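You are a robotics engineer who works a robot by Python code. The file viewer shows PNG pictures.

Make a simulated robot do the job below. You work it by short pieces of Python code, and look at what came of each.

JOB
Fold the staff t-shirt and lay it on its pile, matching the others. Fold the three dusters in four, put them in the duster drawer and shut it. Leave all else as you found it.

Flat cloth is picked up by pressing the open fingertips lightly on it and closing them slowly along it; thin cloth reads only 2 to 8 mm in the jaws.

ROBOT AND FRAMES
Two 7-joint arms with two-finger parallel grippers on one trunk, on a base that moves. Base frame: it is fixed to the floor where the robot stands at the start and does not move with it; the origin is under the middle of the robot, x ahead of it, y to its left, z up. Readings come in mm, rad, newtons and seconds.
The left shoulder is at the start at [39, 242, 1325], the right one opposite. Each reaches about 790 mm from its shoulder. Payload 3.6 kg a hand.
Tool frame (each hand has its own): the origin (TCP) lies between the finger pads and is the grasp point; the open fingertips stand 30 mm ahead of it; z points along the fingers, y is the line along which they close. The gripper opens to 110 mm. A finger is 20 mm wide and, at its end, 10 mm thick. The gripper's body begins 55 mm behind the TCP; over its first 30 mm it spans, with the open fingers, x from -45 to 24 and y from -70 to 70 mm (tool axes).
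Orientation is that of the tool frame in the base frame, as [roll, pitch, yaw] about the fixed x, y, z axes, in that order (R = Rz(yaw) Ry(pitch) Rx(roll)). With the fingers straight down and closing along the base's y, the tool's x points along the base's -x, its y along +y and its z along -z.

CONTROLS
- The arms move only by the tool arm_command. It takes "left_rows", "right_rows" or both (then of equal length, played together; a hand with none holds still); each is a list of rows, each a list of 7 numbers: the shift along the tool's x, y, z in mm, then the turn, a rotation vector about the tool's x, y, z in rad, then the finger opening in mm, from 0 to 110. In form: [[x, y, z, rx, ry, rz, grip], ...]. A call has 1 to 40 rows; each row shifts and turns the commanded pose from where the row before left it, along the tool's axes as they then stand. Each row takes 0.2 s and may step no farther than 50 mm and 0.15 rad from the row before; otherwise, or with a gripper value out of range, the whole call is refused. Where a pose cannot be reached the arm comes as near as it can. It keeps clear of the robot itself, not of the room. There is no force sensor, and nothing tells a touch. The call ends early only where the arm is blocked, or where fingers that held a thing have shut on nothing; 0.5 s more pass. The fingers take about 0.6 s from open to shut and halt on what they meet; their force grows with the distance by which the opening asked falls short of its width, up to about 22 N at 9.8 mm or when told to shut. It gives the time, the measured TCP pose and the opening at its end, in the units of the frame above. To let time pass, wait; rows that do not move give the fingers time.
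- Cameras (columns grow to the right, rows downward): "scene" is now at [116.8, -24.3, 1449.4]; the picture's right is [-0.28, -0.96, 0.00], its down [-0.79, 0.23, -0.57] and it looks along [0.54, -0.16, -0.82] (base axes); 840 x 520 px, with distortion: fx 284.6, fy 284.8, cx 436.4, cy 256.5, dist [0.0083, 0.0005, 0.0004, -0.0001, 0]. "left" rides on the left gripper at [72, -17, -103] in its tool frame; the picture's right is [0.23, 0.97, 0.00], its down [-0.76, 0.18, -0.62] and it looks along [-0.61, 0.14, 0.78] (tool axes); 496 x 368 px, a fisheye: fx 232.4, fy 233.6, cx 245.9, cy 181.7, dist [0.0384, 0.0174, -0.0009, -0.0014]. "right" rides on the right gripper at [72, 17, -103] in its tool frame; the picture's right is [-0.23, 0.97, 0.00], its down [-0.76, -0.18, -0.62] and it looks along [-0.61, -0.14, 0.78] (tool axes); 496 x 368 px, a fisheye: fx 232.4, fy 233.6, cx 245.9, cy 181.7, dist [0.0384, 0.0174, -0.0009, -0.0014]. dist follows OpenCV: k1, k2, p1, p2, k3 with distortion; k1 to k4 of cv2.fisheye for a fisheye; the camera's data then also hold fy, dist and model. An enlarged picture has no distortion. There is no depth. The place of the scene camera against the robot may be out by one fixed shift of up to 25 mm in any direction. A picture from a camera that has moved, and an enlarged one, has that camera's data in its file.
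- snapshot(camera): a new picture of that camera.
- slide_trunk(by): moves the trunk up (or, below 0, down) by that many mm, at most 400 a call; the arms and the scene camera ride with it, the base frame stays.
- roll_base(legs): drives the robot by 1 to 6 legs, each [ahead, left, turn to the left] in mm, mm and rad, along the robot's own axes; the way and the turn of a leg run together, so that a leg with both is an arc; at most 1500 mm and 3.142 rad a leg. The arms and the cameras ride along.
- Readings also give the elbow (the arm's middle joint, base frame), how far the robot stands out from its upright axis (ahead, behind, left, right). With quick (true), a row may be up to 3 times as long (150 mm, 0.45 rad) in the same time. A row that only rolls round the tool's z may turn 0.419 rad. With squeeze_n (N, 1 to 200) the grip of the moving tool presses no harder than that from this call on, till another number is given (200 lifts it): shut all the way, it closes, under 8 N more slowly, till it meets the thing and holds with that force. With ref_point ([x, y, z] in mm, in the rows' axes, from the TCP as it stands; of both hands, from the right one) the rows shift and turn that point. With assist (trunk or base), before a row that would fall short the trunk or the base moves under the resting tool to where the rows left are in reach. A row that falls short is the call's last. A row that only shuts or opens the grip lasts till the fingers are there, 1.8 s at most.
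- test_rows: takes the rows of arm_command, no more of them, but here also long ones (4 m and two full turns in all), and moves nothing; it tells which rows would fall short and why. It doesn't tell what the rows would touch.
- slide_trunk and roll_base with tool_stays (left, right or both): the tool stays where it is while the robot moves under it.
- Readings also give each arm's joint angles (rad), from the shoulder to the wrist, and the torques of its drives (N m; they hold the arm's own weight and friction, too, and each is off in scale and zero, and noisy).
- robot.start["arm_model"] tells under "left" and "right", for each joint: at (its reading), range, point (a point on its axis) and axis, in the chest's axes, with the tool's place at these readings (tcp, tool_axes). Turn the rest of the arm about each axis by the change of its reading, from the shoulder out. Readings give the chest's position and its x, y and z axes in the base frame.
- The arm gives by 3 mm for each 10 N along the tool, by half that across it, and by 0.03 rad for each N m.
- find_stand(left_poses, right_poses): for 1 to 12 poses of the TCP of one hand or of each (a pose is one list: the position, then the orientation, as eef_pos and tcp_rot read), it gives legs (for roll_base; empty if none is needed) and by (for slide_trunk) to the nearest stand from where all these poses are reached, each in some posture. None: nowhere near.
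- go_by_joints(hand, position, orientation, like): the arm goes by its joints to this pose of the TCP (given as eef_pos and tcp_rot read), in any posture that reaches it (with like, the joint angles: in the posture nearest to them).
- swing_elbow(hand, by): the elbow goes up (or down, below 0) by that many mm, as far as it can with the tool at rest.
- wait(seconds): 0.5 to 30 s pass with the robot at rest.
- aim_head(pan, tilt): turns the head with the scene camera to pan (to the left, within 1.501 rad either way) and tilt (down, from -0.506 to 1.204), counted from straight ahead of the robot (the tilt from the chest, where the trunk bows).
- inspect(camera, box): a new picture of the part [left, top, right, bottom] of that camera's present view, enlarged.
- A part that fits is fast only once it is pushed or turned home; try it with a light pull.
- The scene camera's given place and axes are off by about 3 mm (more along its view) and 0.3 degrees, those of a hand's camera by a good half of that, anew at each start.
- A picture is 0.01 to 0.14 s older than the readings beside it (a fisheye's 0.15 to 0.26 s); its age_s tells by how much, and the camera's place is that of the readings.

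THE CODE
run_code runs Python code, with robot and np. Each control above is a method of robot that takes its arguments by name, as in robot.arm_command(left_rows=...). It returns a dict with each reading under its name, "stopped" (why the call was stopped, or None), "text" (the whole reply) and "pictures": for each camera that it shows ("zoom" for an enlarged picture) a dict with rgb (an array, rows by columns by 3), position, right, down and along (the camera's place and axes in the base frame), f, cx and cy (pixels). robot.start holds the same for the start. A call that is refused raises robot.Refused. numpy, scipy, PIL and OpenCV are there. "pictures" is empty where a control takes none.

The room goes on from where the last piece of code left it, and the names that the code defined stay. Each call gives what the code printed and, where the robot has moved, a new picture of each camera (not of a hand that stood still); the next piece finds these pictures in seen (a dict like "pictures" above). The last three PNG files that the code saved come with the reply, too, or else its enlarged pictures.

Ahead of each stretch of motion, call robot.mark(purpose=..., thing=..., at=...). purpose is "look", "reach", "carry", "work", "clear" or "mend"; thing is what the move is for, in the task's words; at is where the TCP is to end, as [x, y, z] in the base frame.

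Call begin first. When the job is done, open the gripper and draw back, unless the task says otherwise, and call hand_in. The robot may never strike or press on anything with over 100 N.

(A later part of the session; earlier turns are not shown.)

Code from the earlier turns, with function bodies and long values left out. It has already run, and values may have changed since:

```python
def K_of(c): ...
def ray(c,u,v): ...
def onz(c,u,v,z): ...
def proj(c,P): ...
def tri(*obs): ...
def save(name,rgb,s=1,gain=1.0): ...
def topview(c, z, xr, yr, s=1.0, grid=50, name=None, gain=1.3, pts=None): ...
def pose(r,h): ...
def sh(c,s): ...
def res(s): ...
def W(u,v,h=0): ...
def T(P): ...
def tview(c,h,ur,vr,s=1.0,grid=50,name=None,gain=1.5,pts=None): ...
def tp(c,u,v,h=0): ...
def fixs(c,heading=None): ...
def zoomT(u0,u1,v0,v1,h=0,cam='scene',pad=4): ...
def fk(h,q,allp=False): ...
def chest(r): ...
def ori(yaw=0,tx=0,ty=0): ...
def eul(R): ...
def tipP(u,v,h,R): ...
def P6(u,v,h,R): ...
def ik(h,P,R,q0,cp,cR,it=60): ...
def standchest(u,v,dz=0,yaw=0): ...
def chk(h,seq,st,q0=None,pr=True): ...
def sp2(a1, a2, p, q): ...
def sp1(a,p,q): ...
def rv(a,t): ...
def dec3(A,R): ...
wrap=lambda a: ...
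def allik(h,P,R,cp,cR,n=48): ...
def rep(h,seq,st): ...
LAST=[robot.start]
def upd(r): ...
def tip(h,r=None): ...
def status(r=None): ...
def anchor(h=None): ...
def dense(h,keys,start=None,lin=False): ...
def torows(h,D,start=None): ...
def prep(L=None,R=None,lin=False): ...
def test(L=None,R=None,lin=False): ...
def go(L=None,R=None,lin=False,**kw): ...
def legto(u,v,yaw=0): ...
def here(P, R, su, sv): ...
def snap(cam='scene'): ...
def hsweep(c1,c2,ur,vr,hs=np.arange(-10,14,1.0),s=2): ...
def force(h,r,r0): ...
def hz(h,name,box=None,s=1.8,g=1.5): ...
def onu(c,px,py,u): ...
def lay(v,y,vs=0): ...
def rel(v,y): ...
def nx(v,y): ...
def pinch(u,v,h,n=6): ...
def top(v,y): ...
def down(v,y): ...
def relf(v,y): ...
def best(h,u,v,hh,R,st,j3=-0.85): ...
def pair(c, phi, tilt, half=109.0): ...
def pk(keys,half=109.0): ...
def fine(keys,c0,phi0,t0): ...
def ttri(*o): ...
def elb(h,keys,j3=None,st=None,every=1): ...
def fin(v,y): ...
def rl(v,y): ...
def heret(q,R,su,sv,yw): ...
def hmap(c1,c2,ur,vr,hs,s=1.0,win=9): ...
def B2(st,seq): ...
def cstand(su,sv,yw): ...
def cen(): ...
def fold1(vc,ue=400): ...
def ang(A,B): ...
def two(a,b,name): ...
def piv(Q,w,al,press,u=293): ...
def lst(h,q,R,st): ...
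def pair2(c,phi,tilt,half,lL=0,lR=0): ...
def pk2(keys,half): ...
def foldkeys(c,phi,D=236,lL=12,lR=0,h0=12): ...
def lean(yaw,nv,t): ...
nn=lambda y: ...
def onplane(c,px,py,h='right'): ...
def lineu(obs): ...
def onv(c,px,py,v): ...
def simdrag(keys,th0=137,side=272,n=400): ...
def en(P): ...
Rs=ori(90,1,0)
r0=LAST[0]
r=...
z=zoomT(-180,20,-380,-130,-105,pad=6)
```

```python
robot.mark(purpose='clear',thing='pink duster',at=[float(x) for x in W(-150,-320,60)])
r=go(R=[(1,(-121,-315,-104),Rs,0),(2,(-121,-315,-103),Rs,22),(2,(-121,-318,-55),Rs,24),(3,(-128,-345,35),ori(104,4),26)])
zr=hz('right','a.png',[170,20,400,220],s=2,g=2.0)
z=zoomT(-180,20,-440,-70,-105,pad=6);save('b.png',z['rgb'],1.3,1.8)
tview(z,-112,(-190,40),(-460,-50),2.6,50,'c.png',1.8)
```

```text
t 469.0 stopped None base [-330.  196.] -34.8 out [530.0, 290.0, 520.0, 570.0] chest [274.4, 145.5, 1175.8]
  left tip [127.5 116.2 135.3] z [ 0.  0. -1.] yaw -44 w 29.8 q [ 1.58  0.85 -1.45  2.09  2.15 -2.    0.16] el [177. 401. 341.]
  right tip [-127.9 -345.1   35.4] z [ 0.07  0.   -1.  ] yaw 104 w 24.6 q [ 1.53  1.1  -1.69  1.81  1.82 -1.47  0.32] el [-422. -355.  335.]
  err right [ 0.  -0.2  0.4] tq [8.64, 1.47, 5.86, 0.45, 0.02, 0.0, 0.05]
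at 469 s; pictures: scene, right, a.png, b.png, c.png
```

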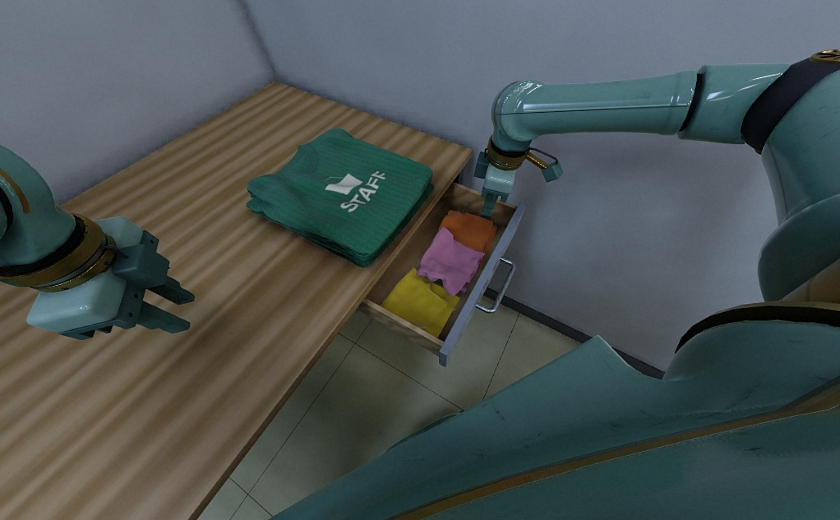

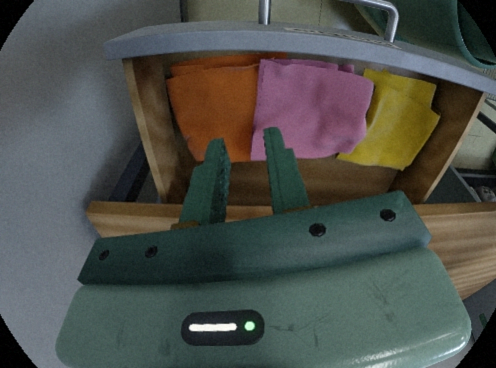

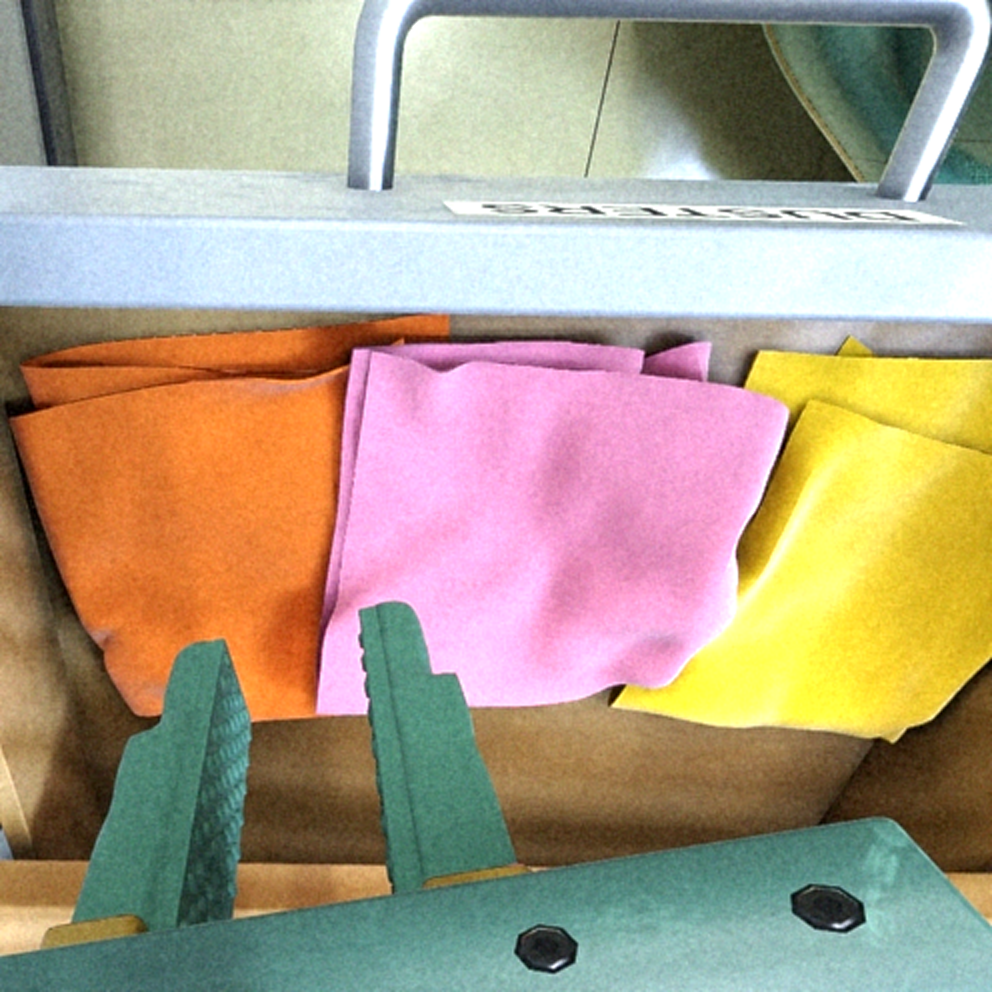

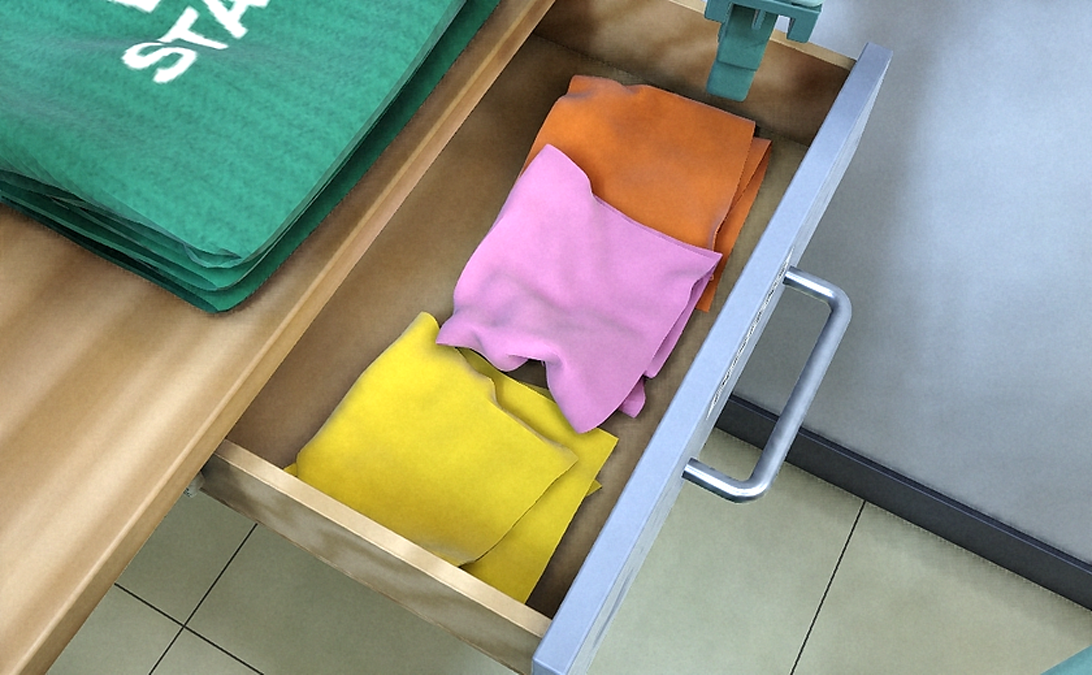

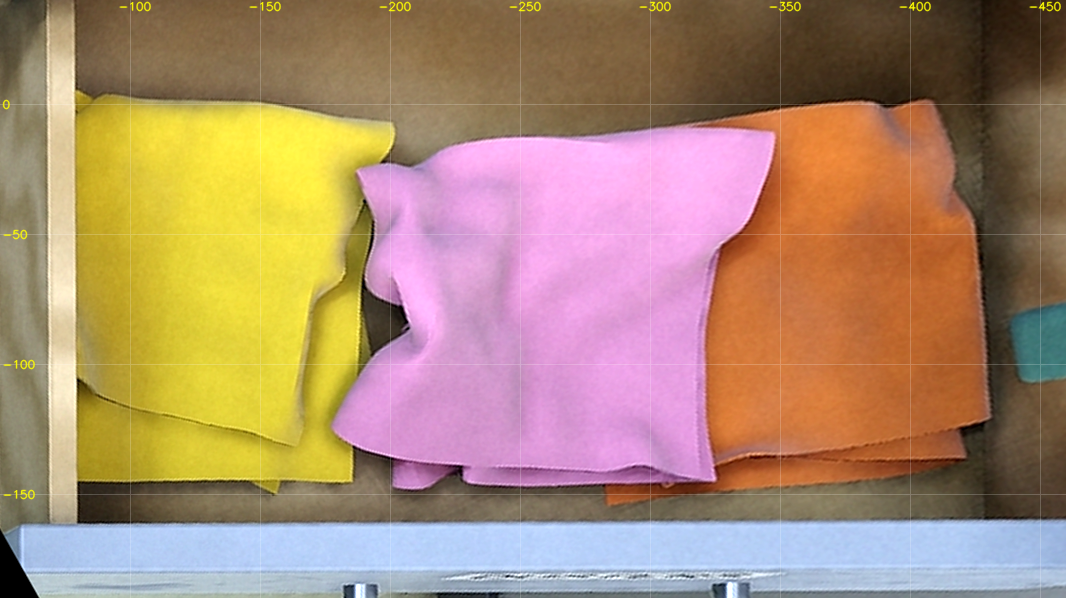

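```python
print('front top edges',tp(zr,600/2,226/2,-34),tp(zr,600/2,314/2,-34),tp(z,860/1.3,130/1.3,-34),tp(z,553/1.3,668/1.3,-34))
print('bar',tp(zr,660/2,8/2,-96),tp(z,805/1.3,400/1.3,-96))
st=chest(LAST[0])
for yw in(90,120,150):
    Rk=ori(yw,42);print(yw);B2(st,[('right',(-212,-251,-62),Rk),('right',(-100,-251,-62),Rk),('right',(5,-251,-62),Rk)])
Rk=ori(90,42)
R=[(3,(-190,-295,12),ori(97,24),10),(3,(-214,-256,-40),Rk,0),(1,(-208,-251,-62),Rk,0),(8,(0,-251,-62),Rk,0)]
t=test(R=R);print(elb('right',R,every=3))
```

```text
front top edges [-190.3 -283.5  -34. ] [-174.3 -279.   -34. ] [-189.7 -388.3  -34. ] [-180.9  -41.1  -34. ]
bar [-225.9 -261.4  -96. ] [-226.4 -249.1  -96. ]
90
   (-212, -251, -62) r D=343 m=1.16 q[ 0.1  1.4 -1.   2.1 -0.  -0.3  1.2] el[-568. -302.  295.] v-range [-319.   20.]
   (-100, -251, -62) r D=375 m=1.47 q[ 0.4  1.1 -0.9  2.   0.7 -0.6  0.6] el[-513. -291.  209.] v-range [-336.  -13.]
   (5, -251, -62) r D=430 m=1.11 q[ 0.5  0.7 -0.8  1.7  0.9 -0.9  0.4] el[-429. -257.  141.] v-range [-337.  -32.]
120
   (-212, -251, -62) r D=343 m=1.16 q[ 0.1  1.4 -1.   2.1 -0.  -0.3  0.6] el[-568. -302.  295.] v-range [-319.   20.]
   (-100, -251, -62) r D=375 m=1.47 q[ 0.4  1.1 -0.9  2.   0.7 -0.6  0.1] el[-513. -291.  209.] v-range [-336.  -13.]
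   (5, -251, -62) r D=430 m=1.11 q[ 0.5  0.7 -0.8  1.7  0.9 -0.9 -0.2] el[-429. -257.  141.] v-range [-337.  -32.]
150
   (-212, -251, -62) r D=343 m=1.16 q[ 0.1  1.4 -1.   2.1 -0.  -0.3  0.1] el[-568. -302.  295.] v-range [-319.   20.]
   (-100, -251, -62) r D=375 m=1.47 q[ 0.4  1.1 -0.9  2.   0.7 -0.6 -0.5] el[-513. -291.  209.] v-range [-336.  -13.]
   (5, -251, -62) r D=430 m=1.11 q[ 0.5  0.7 -0.8  1.7  0.9 -0.9 -0.7] el[-429. -257.  141.] v-range [-337.  -32.]
15 rows: every row is in reach
[[-469. -350.  336.]
 [-552. -321.  344.]
 [-543. -320.  311.]
 [-521. -324.  286.]
 [-456. -332.  258.]
 [-385. -331.  246.]]
at 469 s; pictures: scene
```

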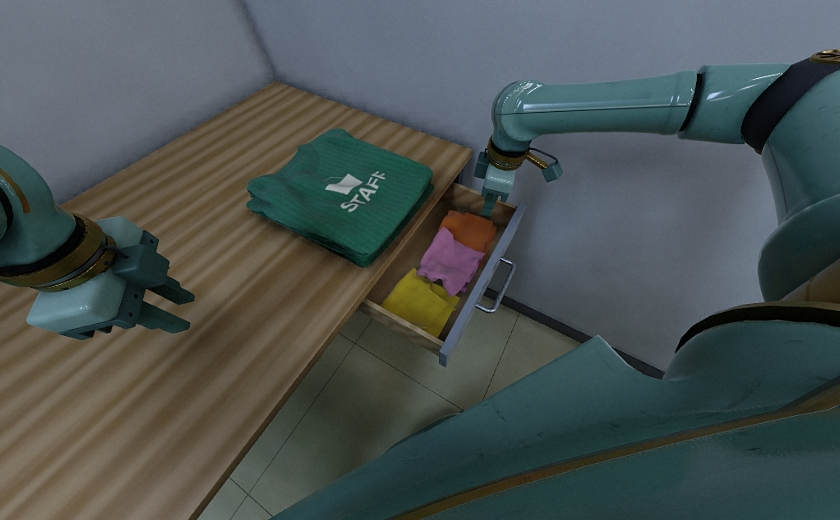

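```python
R=[(3,(-192,-298,10),ori(98,21),10),(2,(-214,-260,-34),ori(92,34),0),(1,(-210,-251,-61),ori(90,35),0),(1,(-196,-251,-63),ori(90,35),0),(8,(-8,-251,-63),ori(90,42),0)]
t=test(R=R)
if 'every row' in t['text']:
    robot.mark(purpose='work',thing='duster drawer',at=[float(x) for x in tipP(8,-251,-63,ori(90,42))])
    r=go(R=R)
    zr=hz('right','a.png',[90,20,400,240],s=1.8,g=2.0)
    z=zoomT(-90,60,-200,60,-50,pad=10);save('b.png',z['rgb'],1.3,1.8)
```

```text
15 rows: every row is in reach
t 472.4 stopped None base [-330.  196.] -34.8 out [530.0, 290.0, 520.0, 540.0] chest [273.4, 145.2, 1176.8]
  left tip [127.3 115.9 135.5] z [ 0.  0. -1.] yaw -44 w 29.8 q [ 1.58  0.85 -1.45  2.09  2.15 -2.    0.16] el [177. 401. 341.]
  right tip [ -12.3 -250.5  -65.7] z [ 0.66  0.   -0.75] yaw 90 w 0.0 q [ 1.13  0.91 -1.71  1.78  0.55 -0.57  1.05] el [-392. -331.  248.]
  err right [-4.   0.4 -2.5] tq [11.18, 0.21, 8.59, 4.14, -1.03, 1.14, 0.03]
at 472 s; pictures: scene, right, a.png, b.png
```

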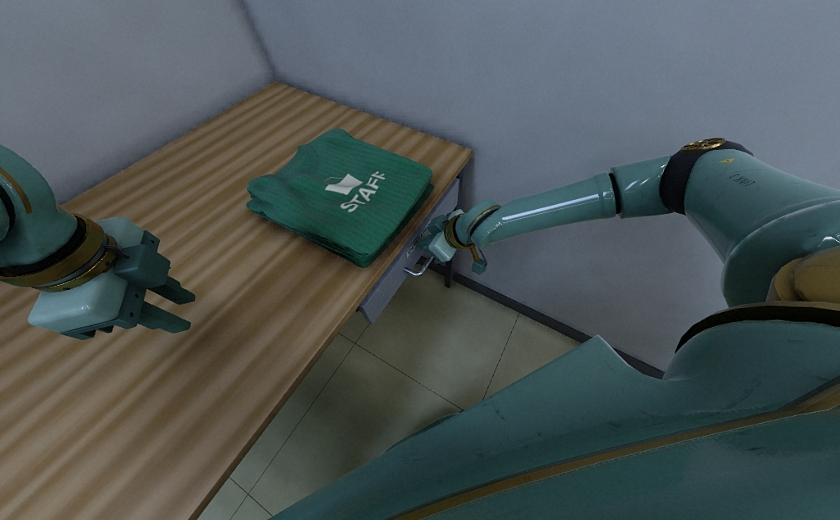

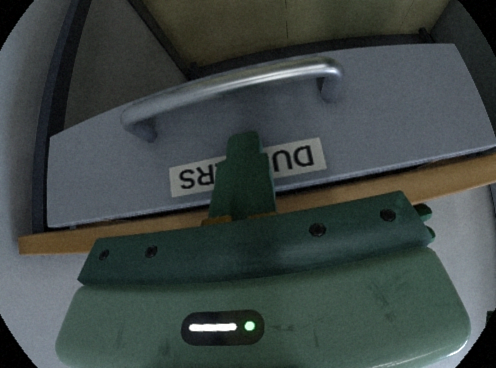

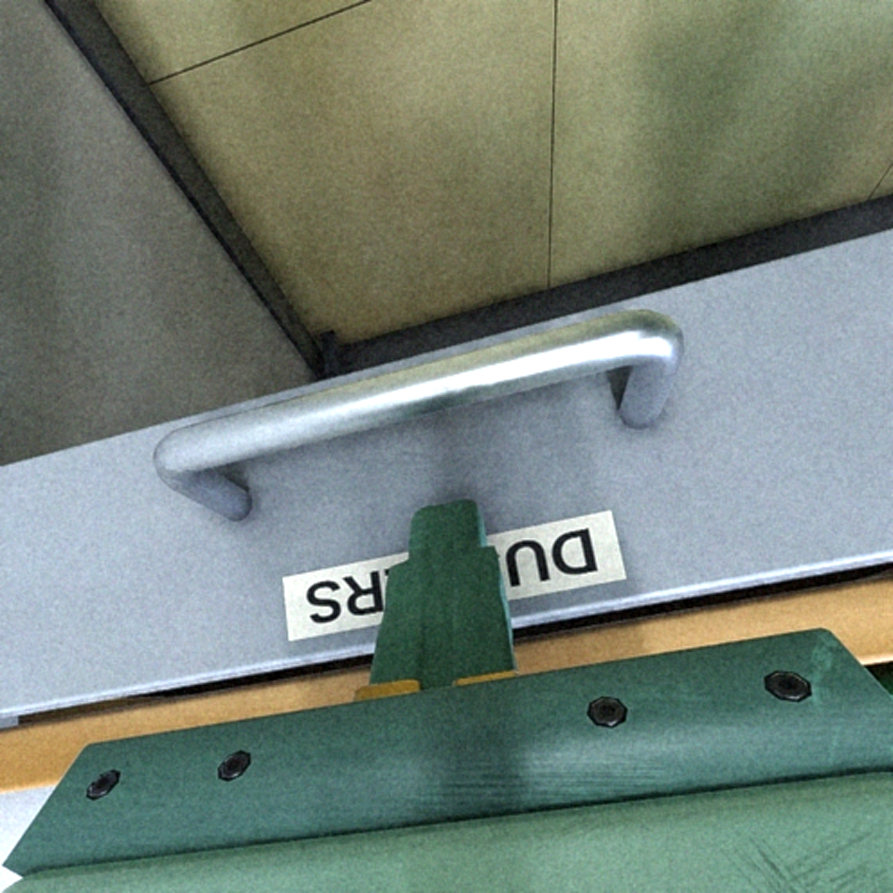

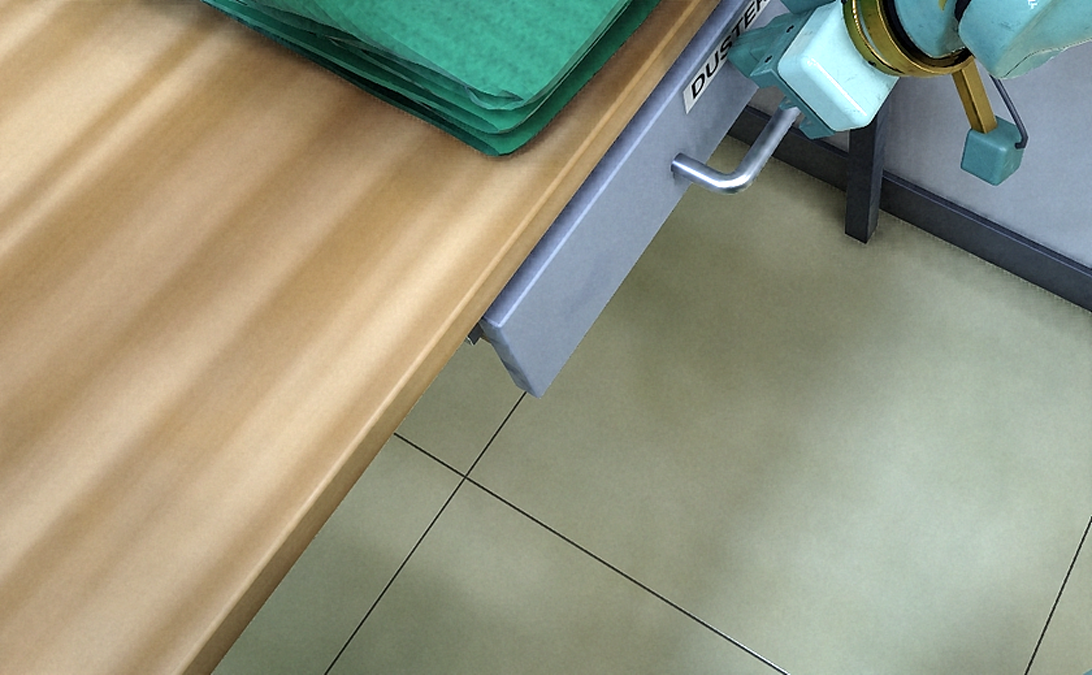

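```python
r=go(R=[(4,(12,-251,-63),None,0)],lin=True)
print('bar',tp(snap('right'),240,88,-96))
z=zoomT(-90,60,-200,60,-50,pad=10);save('b.png',z['rgb'],1.3,1.8)
print('front corner before',onu(z,497/1.3,323/1.3,-6))
```

```text
t 473.6 stopped None base [-330.  196.] -34.9 out [540.0, 290.0, 520.0, 530.0] chest [271.3, 145.5, 1176.8]
  left tip [125.4 115.6 136.3] z [ 0. -0. -1.] yaw -44 w 29.8 q [ 1.58  0.85 -1.45  2.09  2.15 -2.    0.16] el [177. 401. 341.]
  right tip [  -1.4 -250.8  -65.8] z [ 0.65 -0.   -0.76] yaw 90 w 0.0 q [ 1.16  0.87 -1.72  1.74  0.6  -0.58  1.03] el [-380. -330.  247.]
  err right [-12.9   0.2  -2.4] tq [14.6, -6.87, 11.75, 4.13, -1.68, 2.08, 0.03]
bar [ -19.1 -246.7  -96. ]
front corner before [ -6. -37. -21.]
at 474 s; pictures: scene, right, b.png
```

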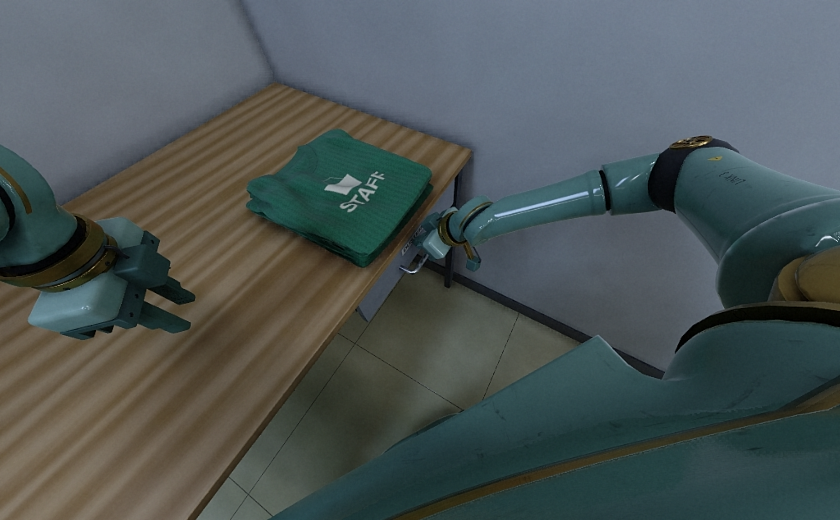

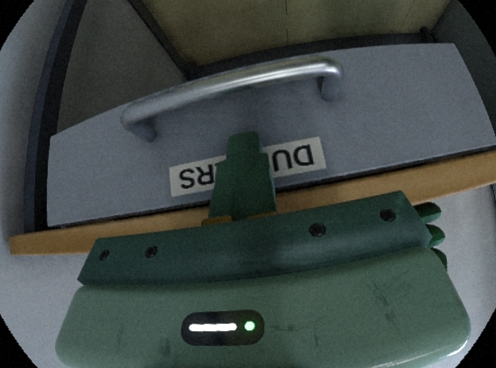

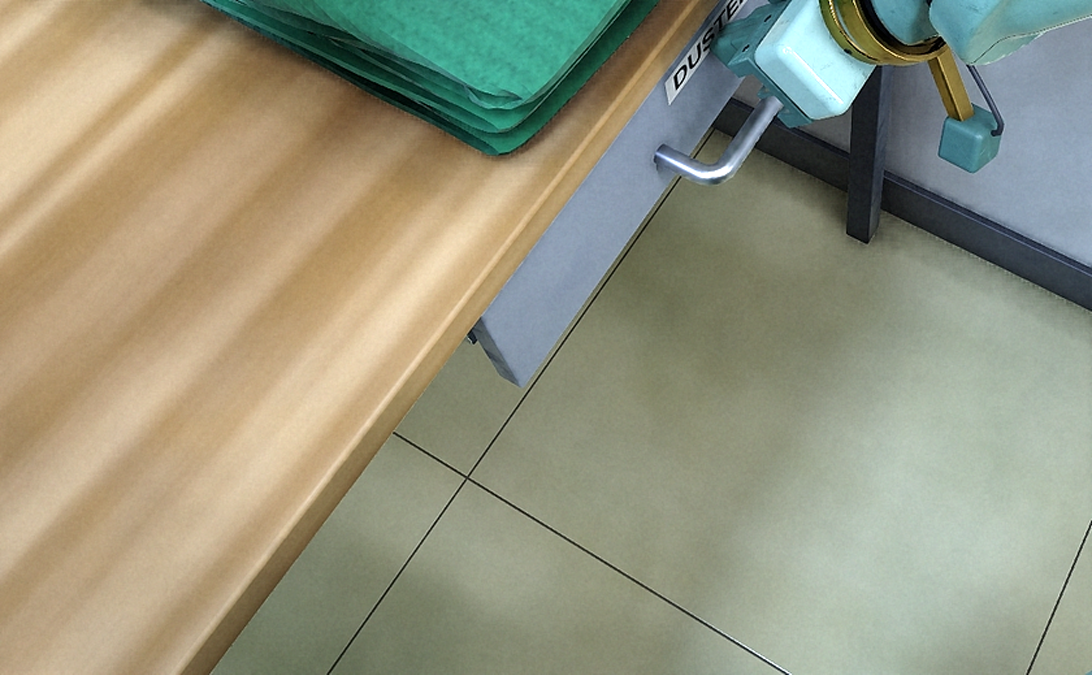

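```python
robot.mark(purpose='clear',thing='duster drawer',at=[float(x) for x in W(-125,-310,110)])
R=[(2,(-22,-251,-58),None,0),(2,(-70,-265,-10),ori(90,34),25),(4,(-115,-330,95),ori(90,14),60)]
t=test(R=R)
r=go(R=R)
z=zoomT(-90,60,-460,-20,-60,pad=10);save('a.png',z['rgb'],1.3,1.8)
z2=zoomT(0,400,-400,-60,40,pad=10);save('b.png',z2['rgb'],1.4,1.7)
cr=snap('right');save('c.png',cr['rgb'],2,1.9)
```

```text
8 rows: every row is in reach
t 475.6 stopped None base [-330.  196.] -34.8 out [510.0, 290.0, 520.0, 590.0] chest [274.2, 145.8, 1176.3]
  left tip [127.6 116.  135.1] z [ 0.  0. -1.] yaw -44 w 29.8 q [ 1.58  0.85 -1.45  2.09  2.15 -2.    0.16] el [177. 401. 341.]
  right tip [-115.6 -329.9   94.2] z [ 0.25 -0.   -0.97] yaw 90 w 60.0 q [ 1.79  1.2  -1.85  1.99  1.81 -1.31  0.58] el [-451. -354.  372.]
  err right [-0.7  0.1 -0.8] tq [8.04, -1.46, 5.75, -0.34, -0.03, 0.12, 0.06]
at 476 s; pictures: scene, right, a.png, b.png, c.png
```

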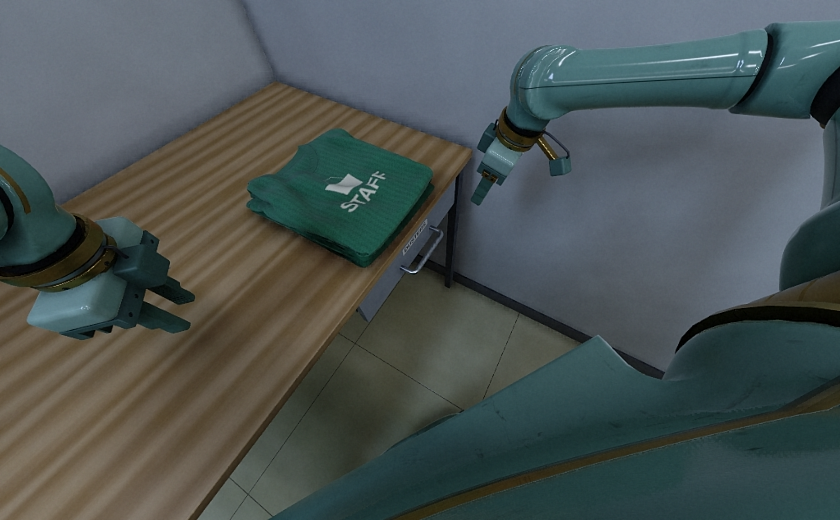

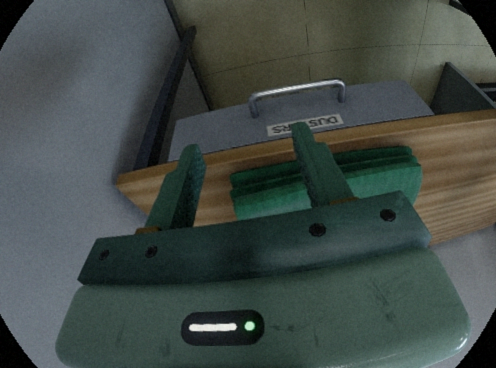

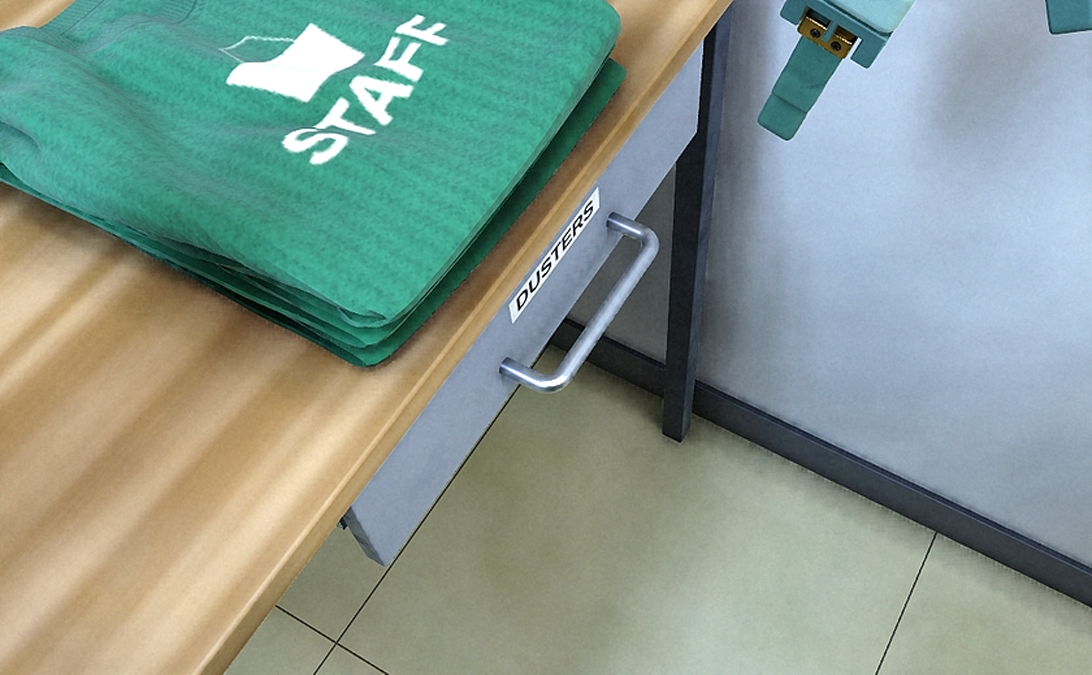

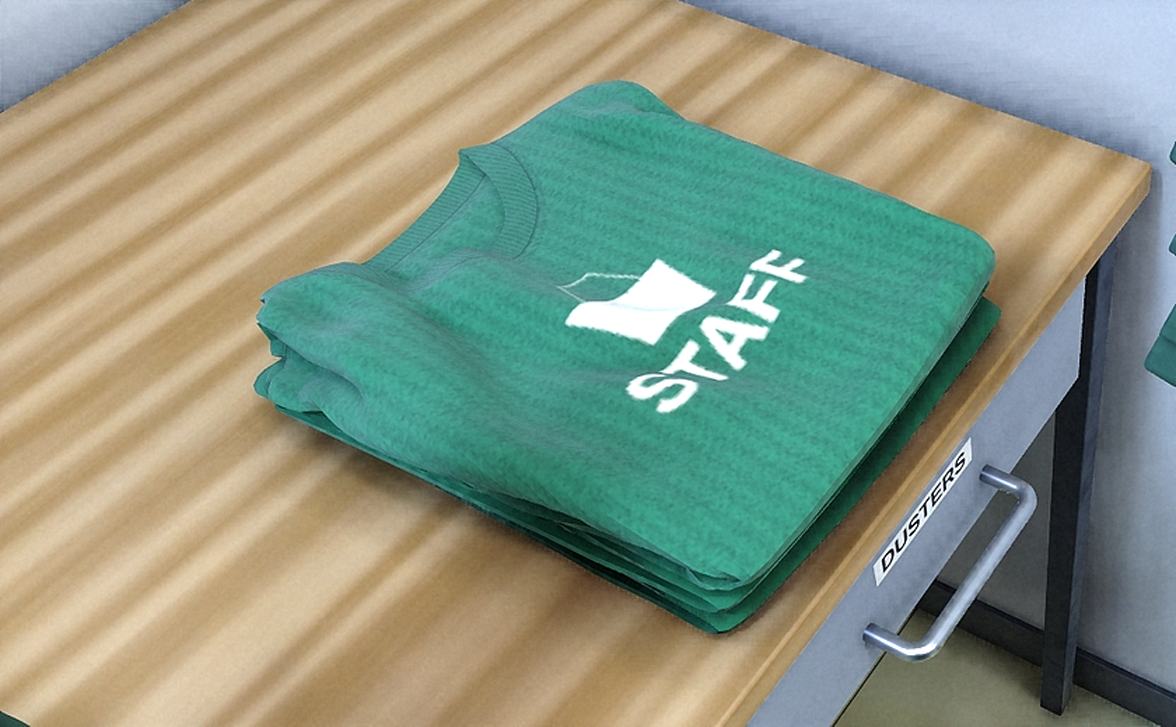

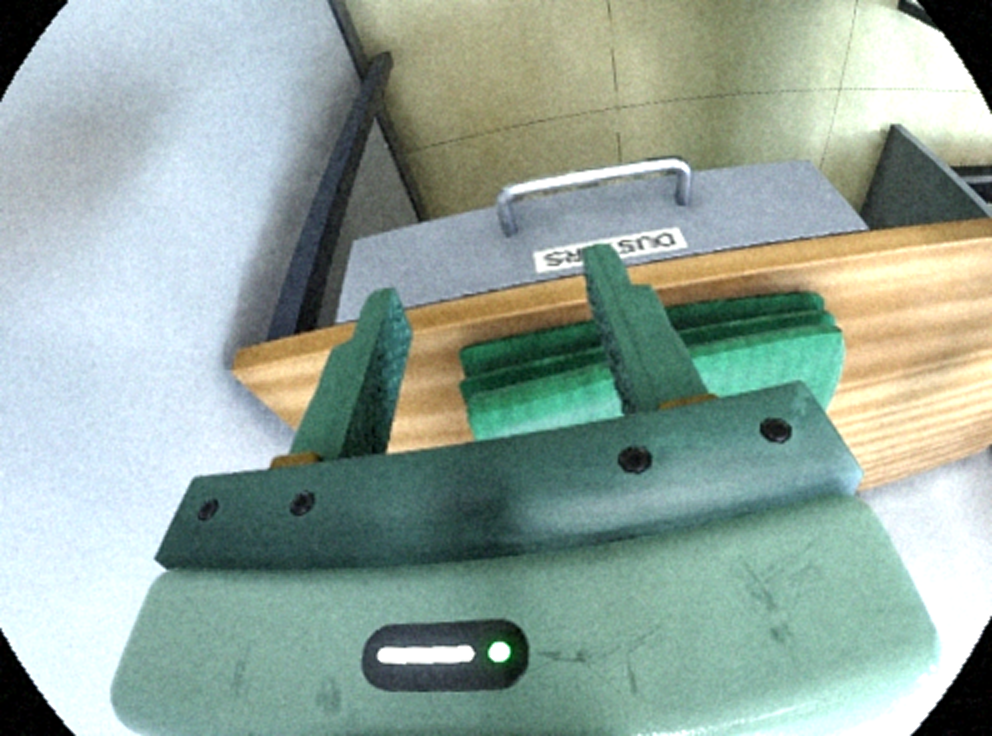

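```python
print('bar now',tp(z,607/1.3,305/1.3,-96),ttri((z,556/1.3,383/1.3),(cr,682/2,166/2)),ttri((z,650/1.3,238/1.3),(cr,506/2,196/2)))
print('post feet',ttri((z,507/1.3,369/1.3),(cr,683/2,201/2)),ttri((z,613/1.3,221/1.3),(cr,509/2,231/2)))
print('table corner',tp(z2,1152/1.4,163/1.4,0),tp(z2,1000/1.4,385/1.4,0));status()
```

```text
bar now [ -24.1 -253.9  -96. ] (array([ -23., -189., -103.]), [0.5, 0.5]) (array([ -16., -330., -114.]), [0.6, 0.6])
post feet (array([  13., -184., -108.]), [1.2, 1.2]) (array([  19., -334., -117.]), [1.4, 1.4])
table corner [   6.  -539.1    0. ] [  -4.5 -314.1    0. ]
t 475.6 stopped None base [-330.  196.] -34.8 out [510.0, 290.0, 520.0, 590.0] chest [274.2, 145.8, 1176.3]
  left tip [127.6 116.  135.1] z [ 0.  0. -1.] yaw -44 w 29.8 q [ 1.58  0.85 -1.45  2.09  2.15 -2.    0.16] el [177. 401. 341.]
  right tip [-115.6 -329.9   94.2] z [ 0.25 -0.   -0.97] yaw 90 w 60.0 q [ 1.79  1.2  -1.85  1.99  1.81 -1.31  0.58] el [-451. -354.  372.]
at 476 s; pictures: none, as the robot has not moved
```

Request:
hand_in()

```text
Handed in.
```

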